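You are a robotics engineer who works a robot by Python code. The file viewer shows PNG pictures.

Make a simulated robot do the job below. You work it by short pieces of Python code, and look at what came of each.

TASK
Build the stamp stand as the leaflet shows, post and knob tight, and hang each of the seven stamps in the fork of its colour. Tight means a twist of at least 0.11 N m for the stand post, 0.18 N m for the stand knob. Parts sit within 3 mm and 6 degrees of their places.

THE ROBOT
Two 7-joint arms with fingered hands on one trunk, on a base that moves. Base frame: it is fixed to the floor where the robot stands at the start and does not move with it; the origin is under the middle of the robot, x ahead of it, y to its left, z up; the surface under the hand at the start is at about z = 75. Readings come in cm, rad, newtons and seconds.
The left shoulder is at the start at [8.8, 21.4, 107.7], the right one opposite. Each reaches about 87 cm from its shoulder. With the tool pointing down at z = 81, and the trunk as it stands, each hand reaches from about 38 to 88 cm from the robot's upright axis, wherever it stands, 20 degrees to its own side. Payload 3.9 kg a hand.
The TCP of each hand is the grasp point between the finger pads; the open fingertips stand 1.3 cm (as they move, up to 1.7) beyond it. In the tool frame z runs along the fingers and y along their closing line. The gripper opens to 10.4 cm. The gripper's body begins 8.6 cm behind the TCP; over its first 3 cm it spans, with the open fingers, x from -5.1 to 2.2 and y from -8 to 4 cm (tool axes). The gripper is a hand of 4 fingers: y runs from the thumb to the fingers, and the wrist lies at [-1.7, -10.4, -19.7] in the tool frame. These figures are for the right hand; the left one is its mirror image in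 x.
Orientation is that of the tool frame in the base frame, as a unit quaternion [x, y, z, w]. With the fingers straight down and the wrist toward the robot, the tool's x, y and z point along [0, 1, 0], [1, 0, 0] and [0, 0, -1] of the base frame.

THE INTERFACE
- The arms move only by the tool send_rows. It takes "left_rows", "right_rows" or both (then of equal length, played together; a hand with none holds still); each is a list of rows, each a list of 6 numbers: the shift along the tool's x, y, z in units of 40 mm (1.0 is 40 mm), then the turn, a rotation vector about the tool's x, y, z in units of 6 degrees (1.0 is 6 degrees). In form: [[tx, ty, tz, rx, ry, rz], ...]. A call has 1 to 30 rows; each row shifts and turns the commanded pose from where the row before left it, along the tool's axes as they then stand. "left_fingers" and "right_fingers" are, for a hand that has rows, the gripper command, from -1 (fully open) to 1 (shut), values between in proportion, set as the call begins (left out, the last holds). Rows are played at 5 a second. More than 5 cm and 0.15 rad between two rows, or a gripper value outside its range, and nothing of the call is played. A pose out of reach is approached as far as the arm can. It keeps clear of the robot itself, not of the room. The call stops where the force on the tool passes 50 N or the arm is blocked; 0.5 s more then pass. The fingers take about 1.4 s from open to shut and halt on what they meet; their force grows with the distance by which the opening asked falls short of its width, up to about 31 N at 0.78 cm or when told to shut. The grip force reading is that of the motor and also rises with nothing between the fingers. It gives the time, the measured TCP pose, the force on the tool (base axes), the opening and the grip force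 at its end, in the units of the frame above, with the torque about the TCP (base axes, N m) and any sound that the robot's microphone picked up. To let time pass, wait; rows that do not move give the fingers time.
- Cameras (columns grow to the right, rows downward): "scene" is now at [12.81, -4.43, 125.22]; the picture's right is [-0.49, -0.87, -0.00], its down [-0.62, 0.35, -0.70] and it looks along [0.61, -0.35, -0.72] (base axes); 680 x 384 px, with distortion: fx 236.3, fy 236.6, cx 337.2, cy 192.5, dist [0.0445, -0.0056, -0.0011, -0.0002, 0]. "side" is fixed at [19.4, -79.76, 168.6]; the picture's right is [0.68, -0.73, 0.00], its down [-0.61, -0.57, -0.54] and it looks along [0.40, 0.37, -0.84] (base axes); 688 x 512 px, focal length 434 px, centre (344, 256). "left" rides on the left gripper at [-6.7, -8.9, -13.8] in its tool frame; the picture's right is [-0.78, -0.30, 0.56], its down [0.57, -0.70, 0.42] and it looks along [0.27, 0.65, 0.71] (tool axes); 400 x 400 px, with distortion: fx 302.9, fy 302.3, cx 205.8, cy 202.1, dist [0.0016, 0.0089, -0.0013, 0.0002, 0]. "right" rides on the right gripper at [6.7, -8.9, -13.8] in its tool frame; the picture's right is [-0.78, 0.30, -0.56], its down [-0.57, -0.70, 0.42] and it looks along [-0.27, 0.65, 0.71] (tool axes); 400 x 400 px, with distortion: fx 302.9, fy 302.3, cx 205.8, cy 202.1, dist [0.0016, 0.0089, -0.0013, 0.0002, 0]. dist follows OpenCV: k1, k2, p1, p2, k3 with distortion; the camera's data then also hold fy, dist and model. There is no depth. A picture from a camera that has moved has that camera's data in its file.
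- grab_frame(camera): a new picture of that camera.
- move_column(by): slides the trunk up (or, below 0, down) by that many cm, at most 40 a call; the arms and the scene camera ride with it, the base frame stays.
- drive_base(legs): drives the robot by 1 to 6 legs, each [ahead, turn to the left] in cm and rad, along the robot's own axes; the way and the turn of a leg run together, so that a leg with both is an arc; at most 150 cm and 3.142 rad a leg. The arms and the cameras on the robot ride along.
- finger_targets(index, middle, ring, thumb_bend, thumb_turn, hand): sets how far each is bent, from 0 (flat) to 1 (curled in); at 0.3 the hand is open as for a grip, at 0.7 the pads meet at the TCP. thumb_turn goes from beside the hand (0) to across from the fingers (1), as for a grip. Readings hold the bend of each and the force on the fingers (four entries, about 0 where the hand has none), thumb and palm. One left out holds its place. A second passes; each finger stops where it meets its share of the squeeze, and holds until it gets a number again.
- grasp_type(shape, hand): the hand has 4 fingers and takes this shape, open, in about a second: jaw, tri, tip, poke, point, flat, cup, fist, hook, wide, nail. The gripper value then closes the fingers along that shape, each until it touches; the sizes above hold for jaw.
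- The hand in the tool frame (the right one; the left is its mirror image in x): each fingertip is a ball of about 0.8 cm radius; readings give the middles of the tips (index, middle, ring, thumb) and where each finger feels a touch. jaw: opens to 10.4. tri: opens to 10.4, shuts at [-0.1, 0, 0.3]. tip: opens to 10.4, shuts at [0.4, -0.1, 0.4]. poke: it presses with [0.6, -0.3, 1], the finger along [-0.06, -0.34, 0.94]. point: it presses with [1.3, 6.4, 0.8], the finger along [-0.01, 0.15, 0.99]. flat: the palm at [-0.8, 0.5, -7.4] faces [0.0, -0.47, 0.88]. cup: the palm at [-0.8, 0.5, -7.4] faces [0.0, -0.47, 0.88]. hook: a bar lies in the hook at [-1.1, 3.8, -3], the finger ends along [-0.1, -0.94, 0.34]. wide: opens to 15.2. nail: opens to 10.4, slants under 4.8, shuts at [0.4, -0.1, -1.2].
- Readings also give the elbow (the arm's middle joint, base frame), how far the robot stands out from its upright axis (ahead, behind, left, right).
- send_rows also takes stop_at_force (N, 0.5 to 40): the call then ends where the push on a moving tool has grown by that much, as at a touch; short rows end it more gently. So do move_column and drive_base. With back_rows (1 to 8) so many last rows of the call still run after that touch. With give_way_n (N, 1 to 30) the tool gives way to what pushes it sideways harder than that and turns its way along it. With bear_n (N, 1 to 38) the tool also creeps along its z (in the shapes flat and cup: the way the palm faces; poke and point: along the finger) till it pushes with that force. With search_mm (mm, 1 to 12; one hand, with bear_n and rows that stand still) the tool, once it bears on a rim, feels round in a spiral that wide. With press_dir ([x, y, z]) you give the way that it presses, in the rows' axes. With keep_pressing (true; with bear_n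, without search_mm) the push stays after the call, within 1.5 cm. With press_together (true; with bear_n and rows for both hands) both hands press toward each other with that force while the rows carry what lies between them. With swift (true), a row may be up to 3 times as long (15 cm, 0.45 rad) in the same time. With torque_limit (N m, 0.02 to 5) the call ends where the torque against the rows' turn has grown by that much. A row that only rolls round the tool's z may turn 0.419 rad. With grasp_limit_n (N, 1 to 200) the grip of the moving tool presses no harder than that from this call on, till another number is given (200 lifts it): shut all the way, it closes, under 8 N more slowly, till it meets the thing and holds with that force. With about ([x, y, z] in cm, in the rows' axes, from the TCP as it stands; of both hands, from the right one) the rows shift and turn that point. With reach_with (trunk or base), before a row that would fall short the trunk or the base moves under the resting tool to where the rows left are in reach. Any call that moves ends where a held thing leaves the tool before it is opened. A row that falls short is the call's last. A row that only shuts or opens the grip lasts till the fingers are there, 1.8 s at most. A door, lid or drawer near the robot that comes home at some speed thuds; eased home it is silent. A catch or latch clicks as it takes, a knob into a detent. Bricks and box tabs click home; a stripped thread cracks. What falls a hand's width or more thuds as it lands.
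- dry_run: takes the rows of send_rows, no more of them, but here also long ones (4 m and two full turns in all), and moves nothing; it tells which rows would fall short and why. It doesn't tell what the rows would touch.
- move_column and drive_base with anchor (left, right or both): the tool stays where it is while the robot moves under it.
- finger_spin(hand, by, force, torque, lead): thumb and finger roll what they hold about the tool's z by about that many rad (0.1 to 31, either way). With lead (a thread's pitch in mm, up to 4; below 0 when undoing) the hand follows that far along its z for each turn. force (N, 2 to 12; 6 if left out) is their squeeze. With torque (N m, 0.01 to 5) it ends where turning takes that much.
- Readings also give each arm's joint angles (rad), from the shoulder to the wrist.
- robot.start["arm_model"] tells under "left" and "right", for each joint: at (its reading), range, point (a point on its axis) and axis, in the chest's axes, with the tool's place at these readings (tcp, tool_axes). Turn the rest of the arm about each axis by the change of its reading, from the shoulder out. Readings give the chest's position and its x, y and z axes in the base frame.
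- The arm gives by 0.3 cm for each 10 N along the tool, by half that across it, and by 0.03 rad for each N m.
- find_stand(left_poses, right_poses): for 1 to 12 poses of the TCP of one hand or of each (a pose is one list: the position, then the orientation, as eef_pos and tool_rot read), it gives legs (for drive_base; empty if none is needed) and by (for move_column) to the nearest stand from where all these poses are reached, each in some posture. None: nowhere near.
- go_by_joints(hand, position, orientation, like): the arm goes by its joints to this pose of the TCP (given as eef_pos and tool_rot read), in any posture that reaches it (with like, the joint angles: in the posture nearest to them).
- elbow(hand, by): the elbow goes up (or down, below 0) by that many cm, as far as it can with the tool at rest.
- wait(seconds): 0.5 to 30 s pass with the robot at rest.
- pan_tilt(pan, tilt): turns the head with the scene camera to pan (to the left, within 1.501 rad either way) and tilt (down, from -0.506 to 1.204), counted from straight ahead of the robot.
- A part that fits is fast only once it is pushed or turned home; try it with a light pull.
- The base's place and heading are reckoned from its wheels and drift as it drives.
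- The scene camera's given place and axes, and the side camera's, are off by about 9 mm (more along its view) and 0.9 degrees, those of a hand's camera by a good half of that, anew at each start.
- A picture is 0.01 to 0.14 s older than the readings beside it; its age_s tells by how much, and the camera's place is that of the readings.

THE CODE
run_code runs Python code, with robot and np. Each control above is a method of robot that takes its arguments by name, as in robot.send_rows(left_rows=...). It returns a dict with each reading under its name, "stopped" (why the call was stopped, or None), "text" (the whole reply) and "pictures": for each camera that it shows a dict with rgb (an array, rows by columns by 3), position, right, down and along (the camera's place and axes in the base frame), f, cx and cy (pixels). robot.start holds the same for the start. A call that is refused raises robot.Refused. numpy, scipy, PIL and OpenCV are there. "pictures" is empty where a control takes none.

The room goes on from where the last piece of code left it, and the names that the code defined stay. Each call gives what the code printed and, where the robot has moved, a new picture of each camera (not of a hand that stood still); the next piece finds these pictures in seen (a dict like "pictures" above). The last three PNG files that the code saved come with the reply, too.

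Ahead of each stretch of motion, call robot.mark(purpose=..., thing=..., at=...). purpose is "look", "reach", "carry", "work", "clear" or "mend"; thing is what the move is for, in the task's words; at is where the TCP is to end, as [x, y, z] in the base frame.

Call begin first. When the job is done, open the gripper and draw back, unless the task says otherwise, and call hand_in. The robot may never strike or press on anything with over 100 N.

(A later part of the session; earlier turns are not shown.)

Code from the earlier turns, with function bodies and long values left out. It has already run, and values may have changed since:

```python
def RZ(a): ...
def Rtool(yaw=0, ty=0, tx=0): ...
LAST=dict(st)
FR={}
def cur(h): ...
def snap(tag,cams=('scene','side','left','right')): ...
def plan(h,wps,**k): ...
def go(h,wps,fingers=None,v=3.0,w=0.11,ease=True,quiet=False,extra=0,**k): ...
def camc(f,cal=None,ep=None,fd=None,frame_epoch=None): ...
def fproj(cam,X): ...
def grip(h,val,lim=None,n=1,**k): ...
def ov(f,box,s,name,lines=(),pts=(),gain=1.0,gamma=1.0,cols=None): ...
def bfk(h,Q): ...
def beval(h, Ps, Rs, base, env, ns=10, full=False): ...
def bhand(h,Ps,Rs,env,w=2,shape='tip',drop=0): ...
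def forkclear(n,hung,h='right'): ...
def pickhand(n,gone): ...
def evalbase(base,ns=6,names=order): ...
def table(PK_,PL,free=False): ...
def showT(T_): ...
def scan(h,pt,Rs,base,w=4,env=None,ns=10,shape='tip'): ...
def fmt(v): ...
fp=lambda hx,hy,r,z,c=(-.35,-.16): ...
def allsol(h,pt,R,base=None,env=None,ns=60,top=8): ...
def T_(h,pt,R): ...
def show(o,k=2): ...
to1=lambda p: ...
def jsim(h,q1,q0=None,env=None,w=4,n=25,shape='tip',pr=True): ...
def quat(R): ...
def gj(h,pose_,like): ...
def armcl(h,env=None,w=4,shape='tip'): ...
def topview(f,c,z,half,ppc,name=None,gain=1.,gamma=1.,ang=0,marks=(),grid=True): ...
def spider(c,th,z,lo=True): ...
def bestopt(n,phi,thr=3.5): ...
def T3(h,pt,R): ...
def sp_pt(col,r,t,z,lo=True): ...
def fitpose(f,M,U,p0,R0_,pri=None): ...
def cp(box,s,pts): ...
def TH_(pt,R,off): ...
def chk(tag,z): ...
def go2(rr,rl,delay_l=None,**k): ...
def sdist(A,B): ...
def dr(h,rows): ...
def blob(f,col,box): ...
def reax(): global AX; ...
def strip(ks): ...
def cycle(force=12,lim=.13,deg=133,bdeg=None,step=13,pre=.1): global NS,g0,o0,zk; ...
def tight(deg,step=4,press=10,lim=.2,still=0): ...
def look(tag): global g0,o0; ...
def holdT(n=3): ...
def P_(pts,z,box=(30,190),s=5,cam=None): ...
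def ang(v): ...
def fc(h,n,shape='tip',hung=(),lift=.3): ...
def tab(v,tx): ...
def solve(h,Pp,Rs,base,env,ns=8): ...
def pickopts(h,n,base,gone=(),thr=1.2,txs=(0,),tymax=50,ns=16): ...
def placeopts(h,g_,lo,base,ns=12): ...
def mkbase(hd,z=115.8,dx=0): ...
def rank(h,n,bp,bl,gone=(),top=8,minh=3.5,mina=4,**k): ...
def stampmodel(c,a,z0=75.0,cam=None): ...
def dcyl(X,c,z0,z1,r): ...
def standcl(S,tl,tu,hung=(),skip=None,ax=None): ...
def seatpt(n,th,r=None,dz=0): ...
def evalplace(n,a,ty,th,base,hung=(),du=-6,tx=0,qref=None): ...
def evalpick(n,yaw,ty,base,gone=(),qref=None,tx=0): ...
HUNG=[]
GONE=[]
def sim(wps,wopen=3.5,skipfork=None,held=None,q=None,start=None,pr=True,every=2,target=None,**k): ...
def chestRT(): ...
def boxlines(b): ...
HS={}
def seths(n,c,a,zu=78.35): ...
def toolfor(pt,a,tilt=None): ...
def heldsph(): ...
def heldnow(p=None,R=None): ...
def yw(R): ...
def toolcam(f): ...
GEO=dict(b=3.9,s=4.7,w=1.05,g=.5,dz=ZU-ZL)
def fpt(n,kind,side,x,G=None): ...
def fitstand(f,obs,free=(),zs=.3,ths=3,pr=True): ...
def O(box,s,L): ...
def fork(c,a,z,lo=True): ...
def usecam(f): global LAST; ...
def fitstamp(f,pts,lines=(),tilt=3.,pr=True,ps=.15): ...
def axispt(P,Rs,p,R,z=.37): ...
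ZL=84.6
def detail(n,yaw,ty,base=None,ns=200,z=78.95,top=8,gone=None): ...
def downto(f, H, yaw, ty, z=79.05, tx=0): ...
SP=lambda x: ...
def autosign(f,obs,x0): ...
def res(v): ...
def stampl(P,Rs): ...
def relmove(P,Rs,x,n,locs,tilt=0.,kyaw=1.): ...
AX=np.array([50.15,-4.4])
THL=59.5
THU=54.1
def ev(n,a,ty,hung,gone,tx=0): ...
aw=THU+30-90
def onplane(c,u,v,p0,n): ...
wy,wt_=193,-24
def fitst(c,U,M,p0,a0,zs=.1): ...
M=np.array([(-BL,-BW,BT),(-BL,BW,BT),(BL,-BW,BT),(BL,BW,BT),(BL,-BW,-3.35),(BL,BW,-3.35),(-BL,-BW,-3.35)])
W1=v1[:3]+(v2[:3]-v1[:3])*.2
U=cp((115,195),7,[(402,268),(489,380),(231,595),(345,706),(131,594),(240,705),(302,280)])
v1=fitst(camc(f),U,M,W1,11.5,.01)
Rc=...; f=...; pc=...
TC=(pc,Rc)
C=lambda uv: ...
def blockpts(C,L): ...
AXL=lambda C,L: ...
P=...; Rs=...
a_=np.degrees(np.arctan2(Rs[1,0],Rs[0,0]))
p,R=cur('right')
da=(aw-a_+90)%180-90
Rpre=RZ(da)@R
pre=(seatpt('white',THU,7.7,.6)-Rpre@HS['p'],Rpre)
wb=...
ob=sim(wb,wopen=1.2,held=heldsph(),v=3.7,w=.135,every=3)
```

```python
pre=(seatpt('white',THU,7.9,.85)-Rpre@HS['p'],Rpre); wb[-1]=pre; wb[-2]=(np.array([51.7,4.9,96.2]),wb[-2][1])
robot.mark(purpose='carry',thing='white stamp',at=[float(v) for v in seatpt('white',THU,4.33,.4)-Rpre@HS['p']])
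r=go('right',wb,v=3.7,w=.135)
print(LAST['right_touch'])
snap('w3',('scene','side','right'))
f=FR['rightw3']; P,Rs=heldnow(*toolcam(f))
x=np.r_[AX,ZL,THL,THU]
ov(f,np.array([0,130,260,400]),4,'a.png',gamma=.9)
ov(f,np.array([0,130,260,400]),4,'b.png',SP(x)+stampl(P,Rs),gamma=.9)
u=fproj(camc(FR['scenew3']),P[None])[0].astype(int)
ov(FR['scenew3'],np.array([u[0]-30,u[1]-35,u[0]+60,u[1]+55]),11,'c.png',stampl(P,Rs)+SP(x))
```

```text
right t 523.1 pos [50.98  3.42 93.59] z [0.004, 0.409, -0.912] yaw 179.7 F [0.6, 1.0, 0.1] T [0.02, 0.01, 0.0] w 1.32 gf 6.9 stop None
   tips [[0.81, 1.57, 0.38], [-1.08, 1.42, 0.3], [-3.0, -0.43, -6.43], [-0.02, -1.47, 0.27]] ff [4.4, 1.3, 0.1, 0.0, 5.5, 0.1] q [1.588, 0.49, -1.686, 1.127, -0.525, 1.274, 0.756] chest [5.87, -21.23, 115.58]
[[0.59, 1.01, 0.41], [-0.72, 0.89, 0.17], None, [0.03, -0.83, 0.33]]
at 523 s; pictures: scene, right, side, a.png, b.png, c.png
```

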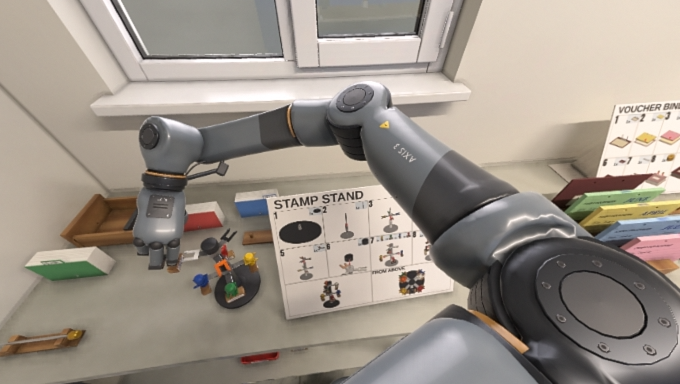

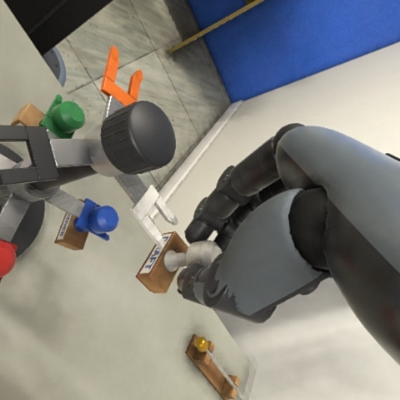

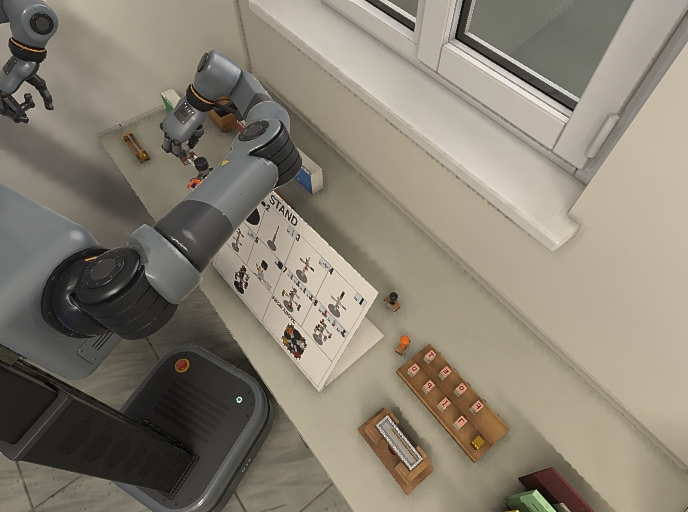

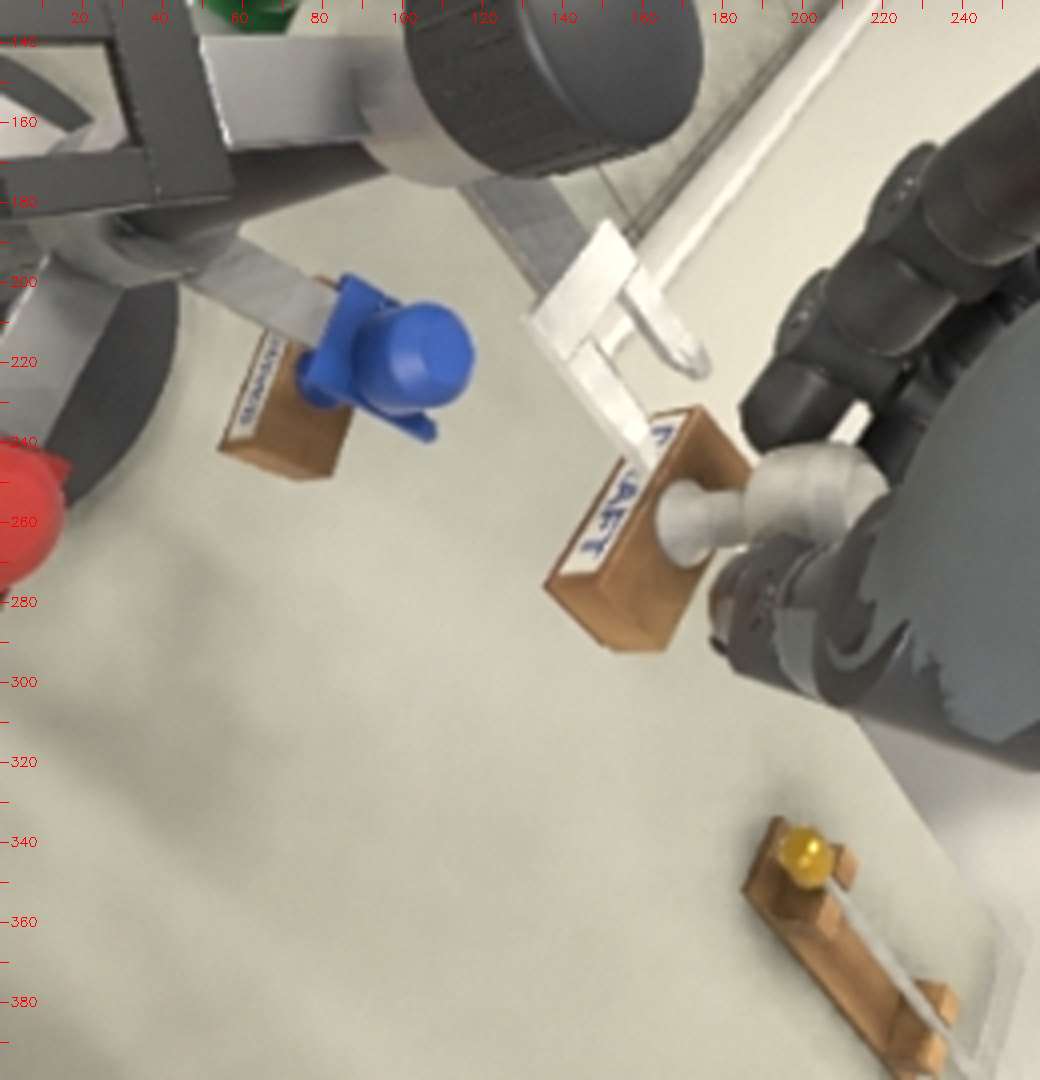

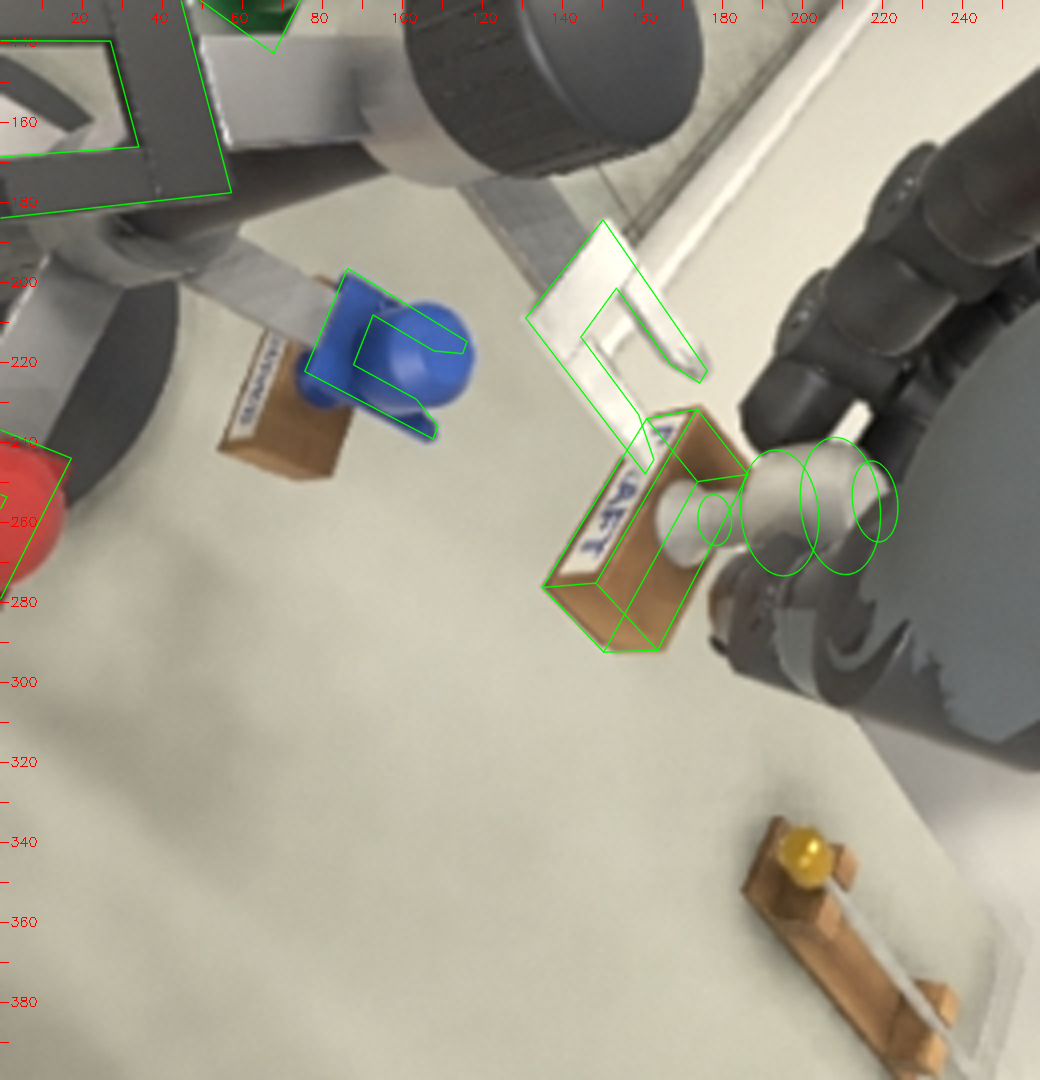

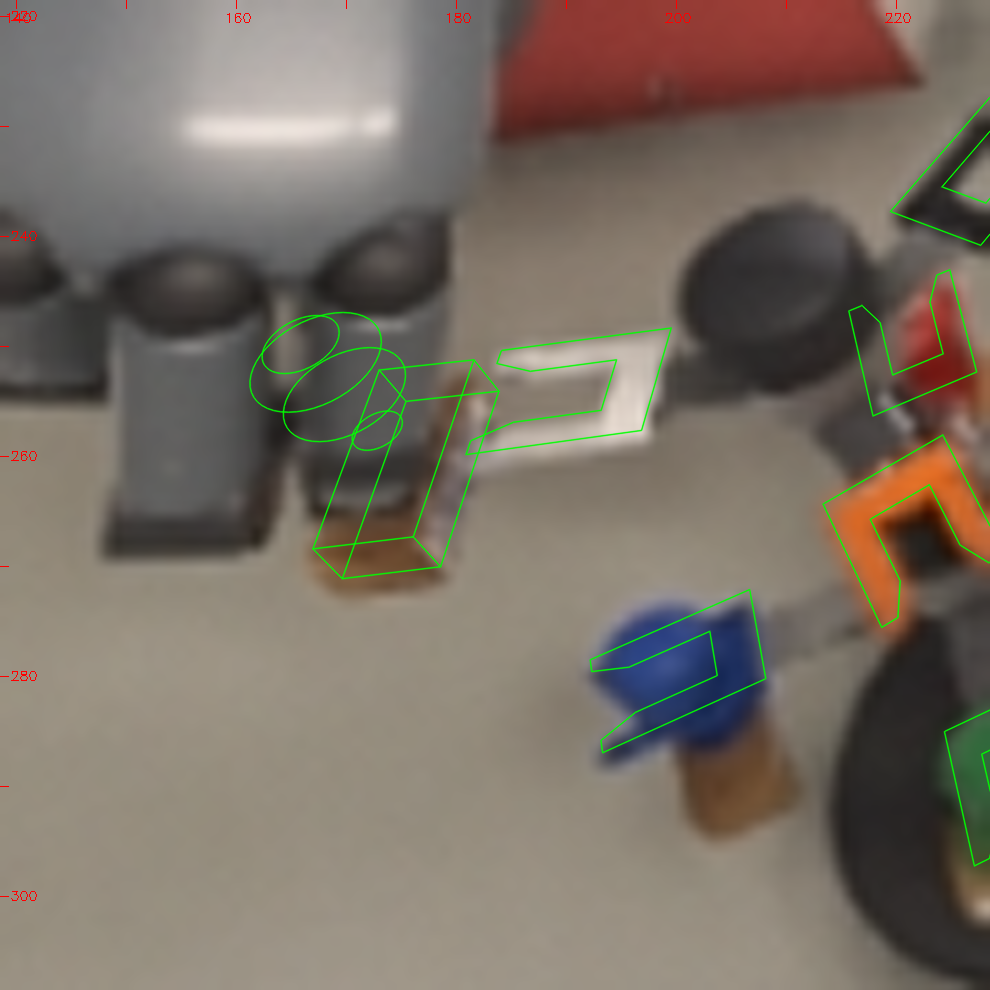

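```python
ov(f,np.array([120,175,230,300]),8,'a.png',gamma=1.6)
ov(f,np.array([0,35,160,245]),5,'b.png',gamma=.7)
```

```text
at 523 s; pictures: a.png, b.png
```

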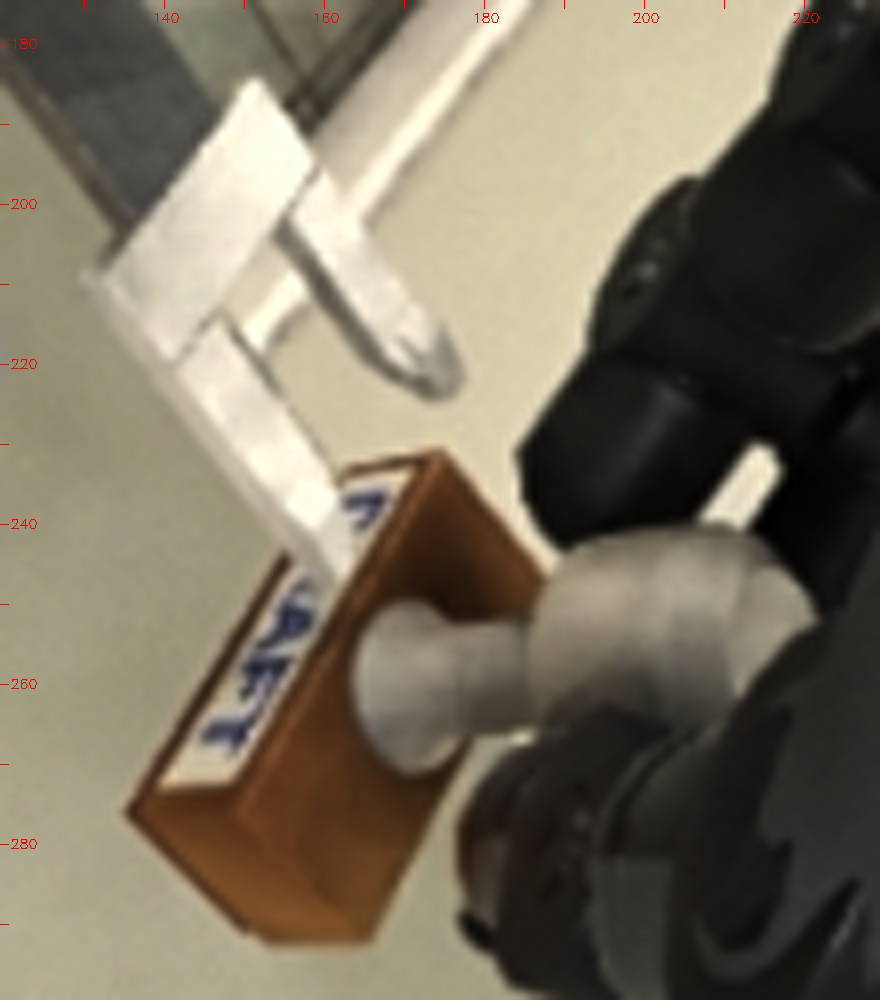

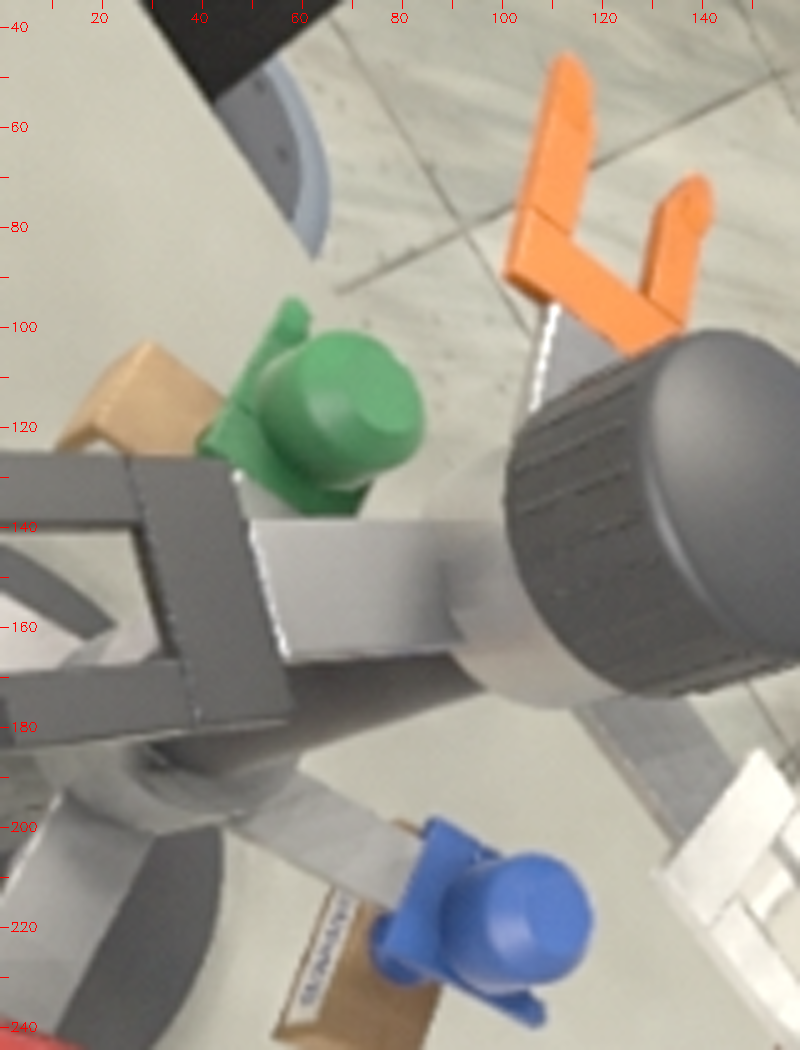

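```python
obs=O((120,175),8,[('white','b',-1,(104,272)),('white','b',1,(256,77)),('white','s',-1,(183,358)),('white','s',1,(318,162)),('white','sg',1,(290,205)),('white','sg',-1,(220,312))])
obs+=O((0,35),5,[('black','b',1,(291,720)),('black','b',-1,(229,459)),('black','s',1,(195,726)),('black','s',-1,(127,455)),('black','sg',1,(180,662)),('orange','b',1,(513,262)),('orange','s',1,(531,204)),('orange','s',-1,(685,327)),('blue','b',1,(436,818)),('blue','b',-1,(391,939)),('green','b',1,(204,443))])
obs=autosign(f,obs,x); x=fitstand(f,obs); TC=toolcam(f); C=lambda uv: cp((120,175),8,[uv])[0]
P,Rs=fitstamp(f,blockpts(C,[(0,(439,450)),(1,(548,580)),(2,(235,803)),(3,(370,942)),(4,(126,811)),(5,(254,942)),(6,(338,470))]),AXL(C,[(500,677),(410,687)]),ps=.08,tilt=4)
F_=RZ(x[4]+30).T; c0=np.r_[x[:2],x[2]+GEO['dz']]
print(F_@(P-c0),F_@Rs[:,2],F_@Rs[:,0],axispt(P,Rs,*TC))
print([ (F_@(TC[0]+TC[1]@np.array(t)-c0)).round(2) for t in LAST['right_fingertips']])
ov(f,np.array([120,175,230,300]),8,'a.png',stampl(P,Rs)+SP(x),gamma=1.)
```

```text
x [50.2  -4.43 84.77 59.38 54.61] sd [0.02 0.01 0.02 0.29 0.11] res [ 0.3  0.2  0.4 -0.4 -0.6  1.   0.4  0.1 -0.4  0.8 -0.4 -0.1  1.1 -0.7 -0.4  0.   0.7  0.5 -0.8  0.2 -0.1 -0.4  0.2  1.  -0.5 -0.3 -0.2 -0.2  0.5 -1.6 -1.3
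  0.2  0.9 -0.7]
dP [ 0.02 -0.02  0.07] dR [0.2 0.9 1. ] sd [0.03 0.05 0.06] [0.8 0.6 0.5] res [ 0.3  0.8 -1.1  0.4  0.5  1.  -2.  -0.9  1.3  0.7  0.4 -0.4  0.5  0.2  0.6  0.8]
[ 8.   -0.11  0.66] [-0.06 -0.01  1.  ] [ 0.01 -1.   -0.01] [0.09 0.06 0.37]
[array([7.21, 1.33, 0.58]), array([8.9 , 1.33, 1.43]), array([ 8.06, -0.59,  8.35]), array([ 8.18, -1.63,  1.02])]
at 523 s; pictures: a.png
```

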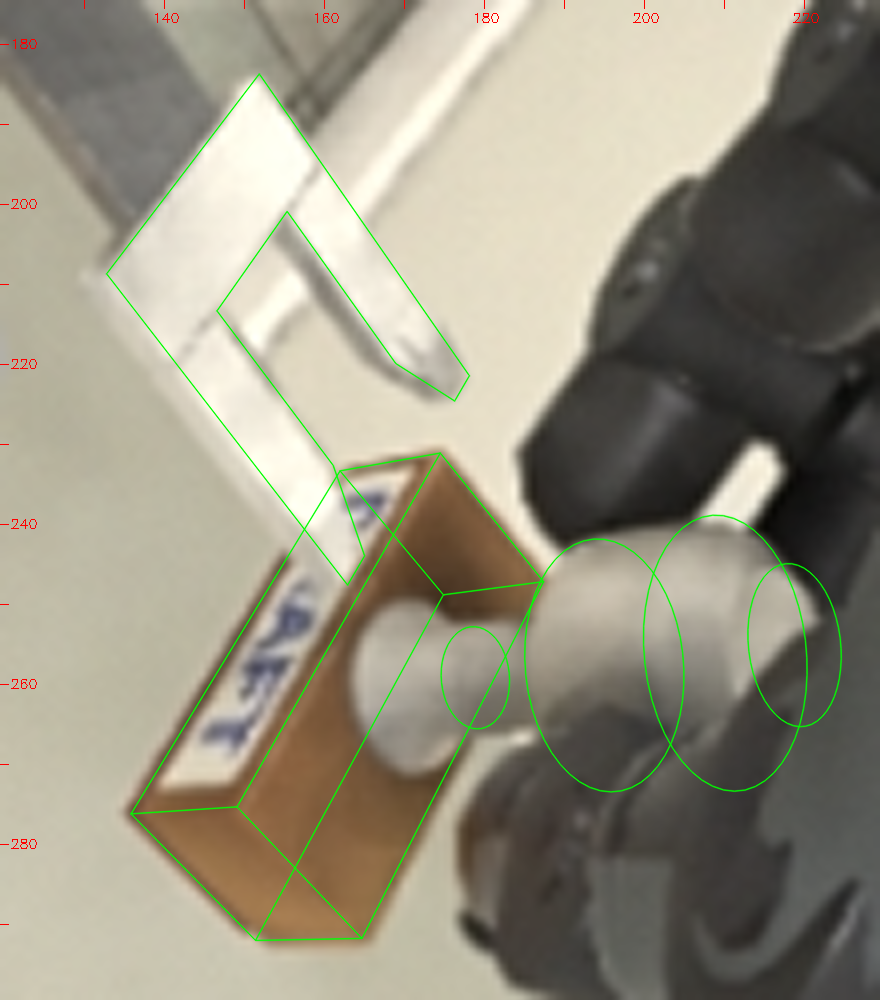

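```python
HS['p']=TC[1].T@(P-TC[0]); HS['R']=TC[1].T@Rs
w=relmove(P,Rs,x,'white',[(7.1,-.04,1.04),(5.45,-.04,1.02)],tilt=.9,kyaw=.5)
o=sim(w,wopen=1.5,skipfork='white',v=.8,pr=False)
r=go('right',w,v=.8,stop_at_force=3.5)
print(LAST['right_touch'])
snap('w4',('right',))
f=FR['rightw4']; P,Rs=heldnow(*toolcam(f))
ov(f,np.array([120,185,230,305]),8,'a.png',gamma=1.6)
ov(f,np.array([0,45,190,285]),5,'b.png',gamma=.7)
print(F_@(P-c0))
```

```text
turn -0.3 tilt 3.3
6 rows; max err 0.01 minq2 0.49 arm 8.4 leaf hand 7.2 leaf stand 2.3 knob obj 99.0 
right t 524.8 pos [50.71  0.83 93.96] z [0.01, 0.361, -0.932] yaw 179.3 F [-0.7, -0.1, 0.2] T [0.01, 0.0, 0.03] w 1.32 gf 7.5 stop None
   tips [[0.81, 1.57, 0.38], [-1.08, 1.42, 0.3], [-3.0, -0.43, -6.43], [-0.02, -1.47, 0.27]] ff [4.6, 1.2, 0.0, 0.0, 5.5, 0.1] q [1.607, 0.56, -1.698, 1.215, -0.55, 1.283, 0.806] chest [5.87, -21.24, 115.58]
[[0.59, 0.99, 0.41], [-0.72, 0.87, 0.2], None, [0.01, -0.77, 0.3]]
[5.45 0.06 0.92]
at 525 s; pictures: scene, right, side, a.png, b.png
```

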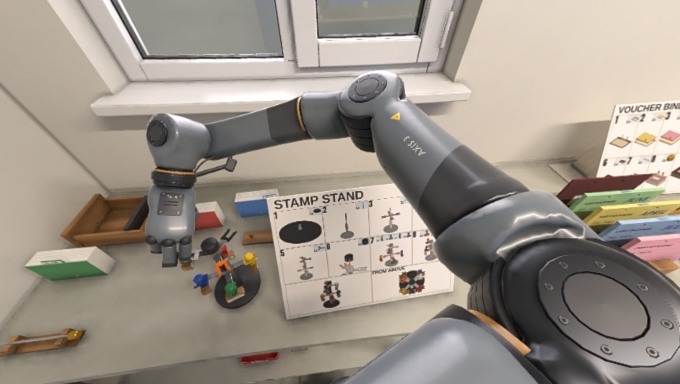

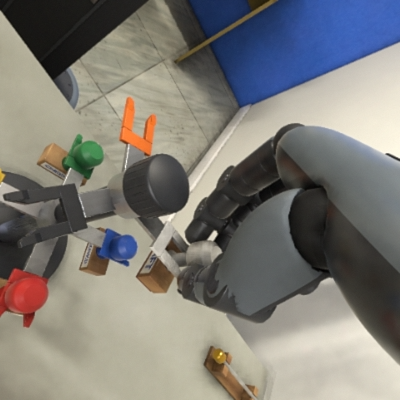

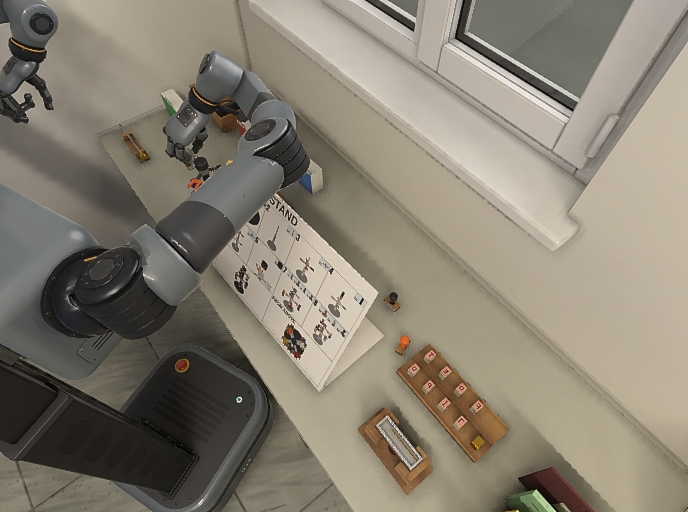

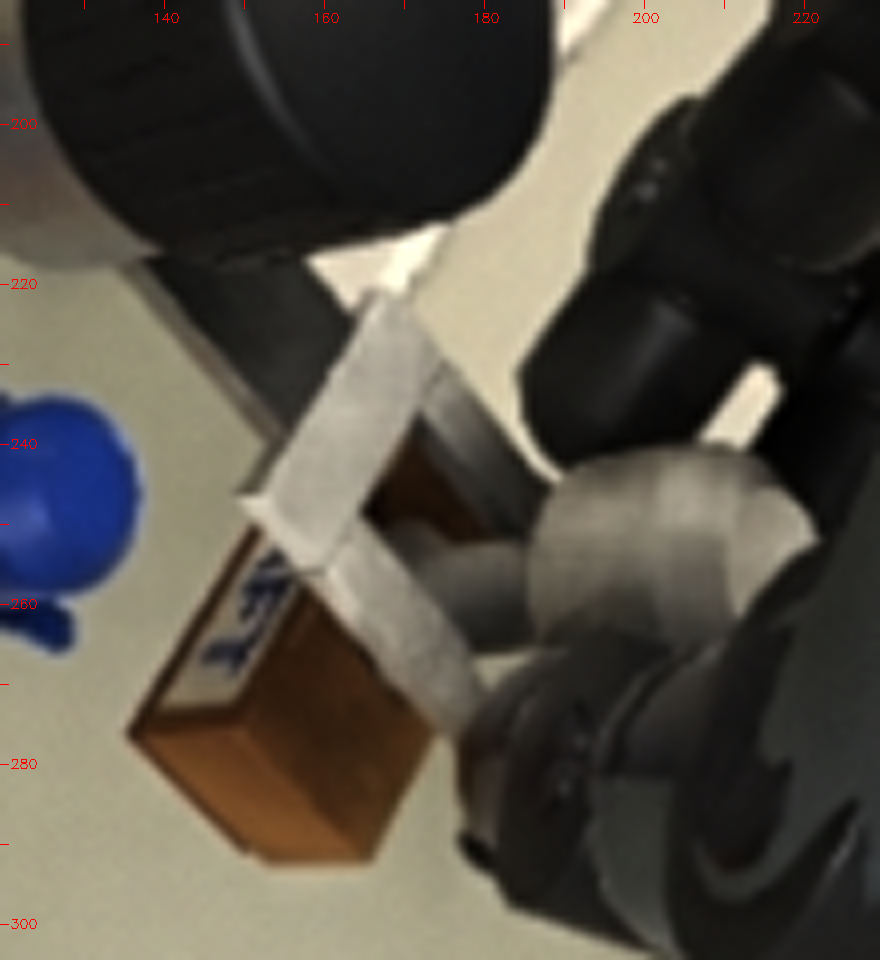

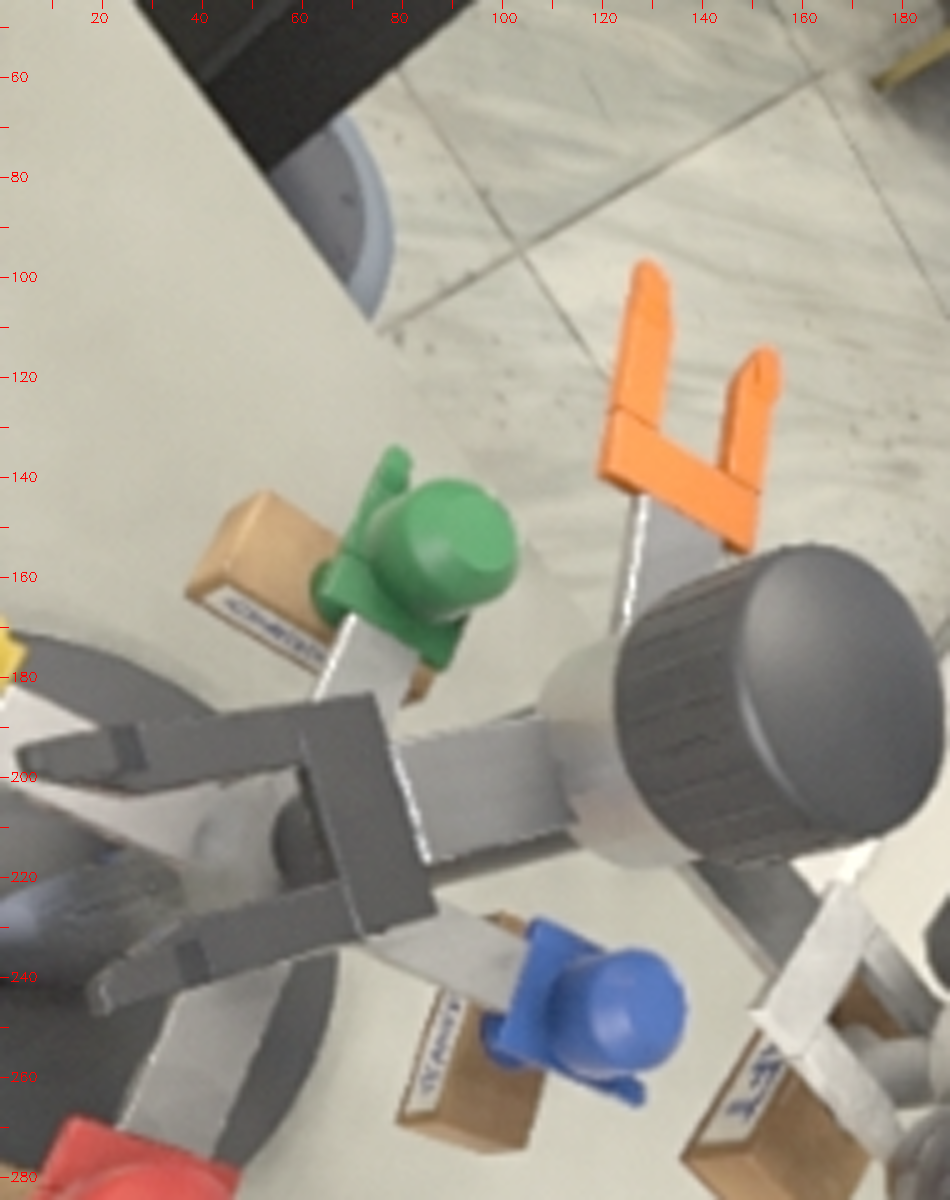

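```python
obs=O((120,185),8,[('white','b',-1,(258,498)),('white','b',1,(388,288)),('white','s',-1,(326,570)),('white','s',1,(447,366)),('white','sg',1,(420,408)),('white','sg',-1,(361,520))])
obs+=O((0,45),5,[('black','b',1,(438,912)),('black','b',-1,(374,693)),('black','s',1,(360,933)),('black','s',-1,(296,706)),('orange','b',1,(607,467)),('orange','s',1,(617,408)),('orange','s',-1,(762,490)),('orange','b',-1,(755,547)),('blue','b',1,(539,920)),('blue','b',-1,(503,1038)),('green','b',1,(326,591)),('green','b',-1,(446,664)),('red','b',1,(76,1117)),('red','b',1,(242,1171))])
obs=autosign(f,obs,x); x=fitstand(f,obs); TC=toolcam(f); F_=RZ(x[4]+30).T; c0=np.r_[x[:2],x[2]+GEO['dz']]
print(F_@(P-c0),F_@Rs[:,2],F_@Rs[:,0])
print([ (F_@(TC[0]+TC[1]@np.array(t)-c0)).round(2) for t in LAST['right_fingertips']])
```

```text
x [50.18 -4.4  84.68 59.36 54.24] sd [0.02 0.01 0.03 0.2  0.12] res [ 0.3 -0.4  0.4 -0.3  0.2  0.2  0.4 -0.6  0.1  0.4 -0.1 -0.6  0.1  0.7 -0.3 -0.3 -0.6  1.3 -1.7 -0.4  0.6  0.4  0.8 -0.4 -0.1  0.9 -0.3  1.2  0.6 -1.6 -1.
  0.3 -0.  -0.3  0.8  0.6  0.3 -0.9  0.5 -0.7]
[5.43 0.07 1.  ] [-0. -0.  1.] [ 0.01 -1.   -0.  ]
[array([4.63, 1.51, 0.95]), array([6.37, 1.51, 1.71]), array([ 5.89, -0.35,  8.69]), array([ 5.63, -1.46,  1.37])]
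at 525 s; pictures: none, as the robot has not moved
```

```python
w=relmove(P,Rs,x,'white',[(4.8,-.02,.88),(4.32,-.02,.68)],kyaw=.5)
r=go('right',w,v=.45,stop_at_force=3.5)
print(LAST['right_touch'])
snap('w5',('right',))
f=FR['rightw5']; P,Rs=heldnow(*toolcam(f))
ov(f,np.array([120,185,230,305]),8,'a.png',gamma=1.3)
ov(f,np.array([0,65,200,305]),5,'b.png',gamma=.7)
print(F_@(P-c0))
```

```text
turn -0.3 tilt 0.3
right t 526.2 pos [50.7  -0.27 93.7 ] z [0.01, 0.361, -0.932] yaw 179.3 F [-0.9, -0.1, -0.2] T [0.0, -0.01, 0.0] w 1.51 gf 7.5 stop None
   tips [[0.81, 1.57, 0.38], [-1.08, 1.42, 0.3], [-3.0, -0.43, -6.43], [0.04, -1.54, 0.22]] ff [5.3, 1.5, 0.0, 0.0, 5.8, 0.0] q [1.599, 0.593, -1.7, 1.253, -0.56, 1.274, 0.803] chest [5.87, -21.24, 115.58]
[[0.61, 1.02, 0.41], [-0.7, 0.92, 0.19], None, [-0.03, -0.82, 0.22]]
[4.38 0.04 0.71]
at 526 s; pictures: scene, right, side, a.png, b.png
```

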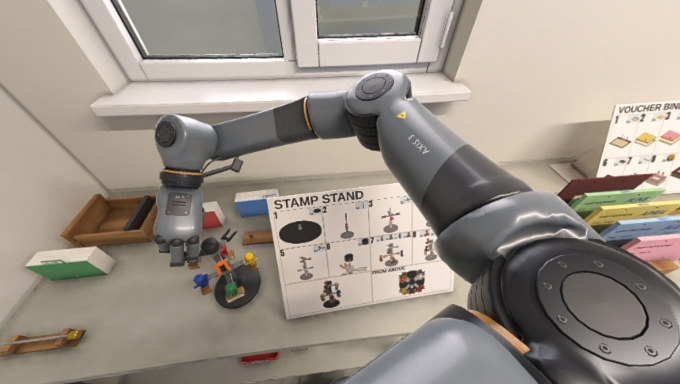

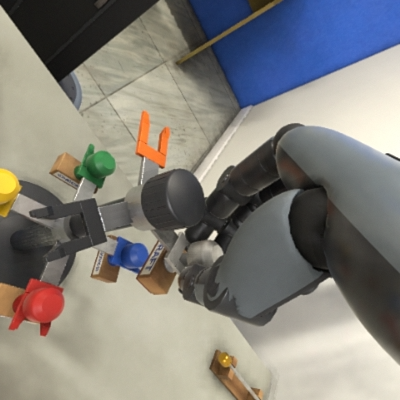

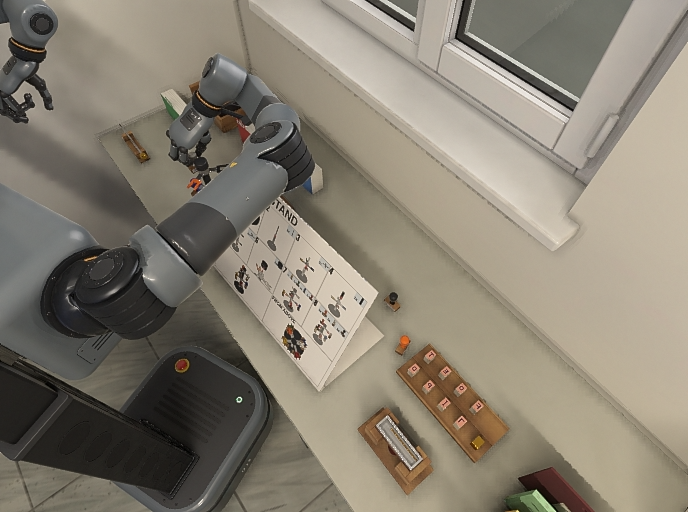

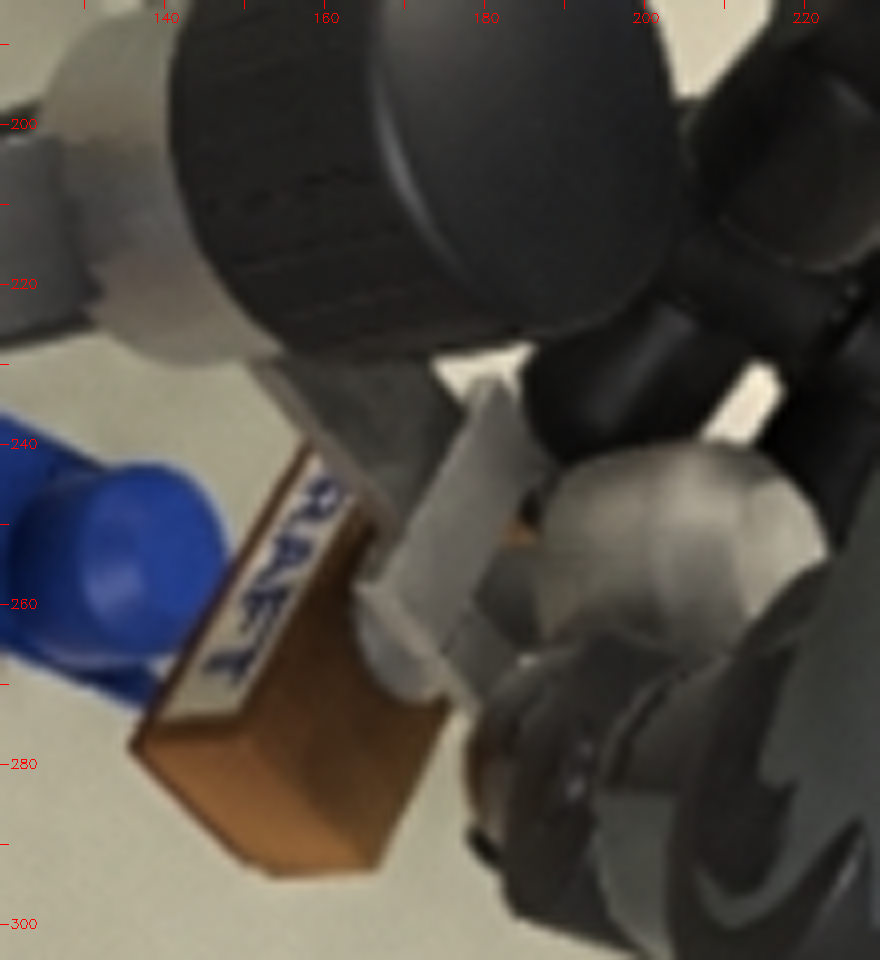

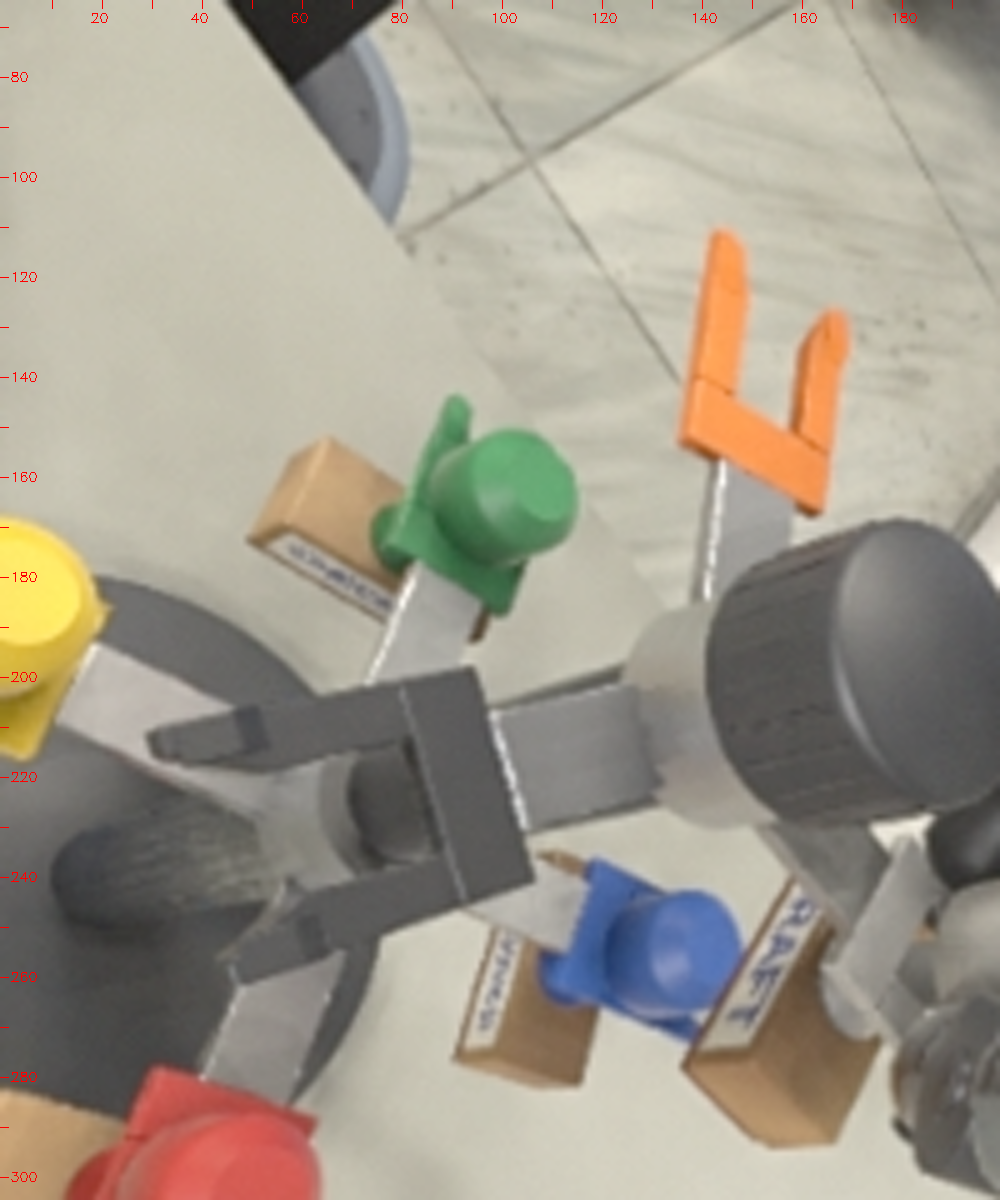

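```python
obs=O((120,185),8,[('white','b',-1,(372,586)),('white','b',1,(497,374)),('white','s',-1,(440,650))])
obs+=O((0,65),5,[('black','b',1,(537,879)),('black','b',-1,(473,668)),('black','s',1,(466,901)),('black','s',-1,(399,686)),('orange','b',1,(687,434)),('orange','s',1,(697,376)),('orange','s',-1,(829,455)),('orange','b',-1,(822,508)),('blue','b',1,(598,858)),('blue','b',-1,(561,973)),('green','b',1,(390,540)),('green','b',-1,(509,610)),('red','b',1,(159,1067)),('red','b',1,(317,1116)),('yellow','b',1,(112,608)),('yellow','b',1,(32,757))])
obs=autosign(f,obs,x); x=fitstand(f,obs); TC=toolcam(f); F_=RZ(x[4]+30).T; c0=np.r_[x[:2],x[2]+GEO['dz']]
C=lambda uv: cp((120,185),8,[uv])[0]
P,Rs=fitstamp(f,blockpts(C,[(2,(239,737)),(3,(376,868)),(4,(129,747)),(5,(258,873))]),[((0,0,-2),(0,0,1.5),C((700,552)))],ps=.06,tilt=3)
loc=F_@(P-c0); print(loc,F_@Rs[:,2],F_@Rs[:,0])
if abs(loc[1])<.2 and 4.15<loc[0]<4.47 and loc[2]<.8:
    p,R=cur('right'); robot.mark(purpose='clear',thing='white stamp',at=[float(v) for v in p+[0,2,4]])
    r=grip('right',.48,n=3); snap('w6',('right',)); f=FR['rightw6']; ov(f,np.array([110,195,230,315]),8,'a.png',gamma=1.1)
    HUNG.append('white')
```

```text
x [50.1  -4.36 84.64 59.68 54.14] sd [0.02 0.01 0.03 0.17 0.14] res [ 0.8 -0.7 -0.1 -0.5  0.1  0.6 -0.1  0.7  0.1 -0.5 -0.6  1.6 -0.6 -0.9  0.2  0.6  0.1 -0.2 -0.1  0.1  0.   1.2 -0.  -1.2 -0.5  1.3 -0.2  0.  -0.3  0.6  0.9
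 -0.7  0.8 -0.6 -0.2 -0.8 -0.1 -0.6]
dP [-0.05 -0.08  0.01] dR [ 0.6 -3.3  1.1] sd [0.03 0.04 0.05] [1.1 0.8 1.2] res [ 0.3 -0.4 -1.5 -1.1  0.4  0.9  0.6  0.3 -1.1]
[4.26 0.   0.76] [-0.02  0.05  1.  ] [ 0.03 -1.    0.05]
right t 527.8 pos [50.69 -0.26 93.69] z [0.01, 0.361, -0.932] yaw 179.3 F [0.2, 0.5, 0.1] T [0.03, -0.02, -0.03] w 2.79 gf 0.0 stop None
   tips [[0.86, 2.06, 0.42], [-1.14, 2.06, 0.44], [-3.02, -0.65, -5.37], [0.0, -2.21, 0.31]] ff [0.0, 0.0, 0.0, 0.1, 0.1, 0.0] q [1.599, 0.593, -1.7, 1.253, -0.56, 1.274, 0.803] chest [5.87, -21.25, 115.58]
at 528 s; pictures: scene, right, side, a.png
```

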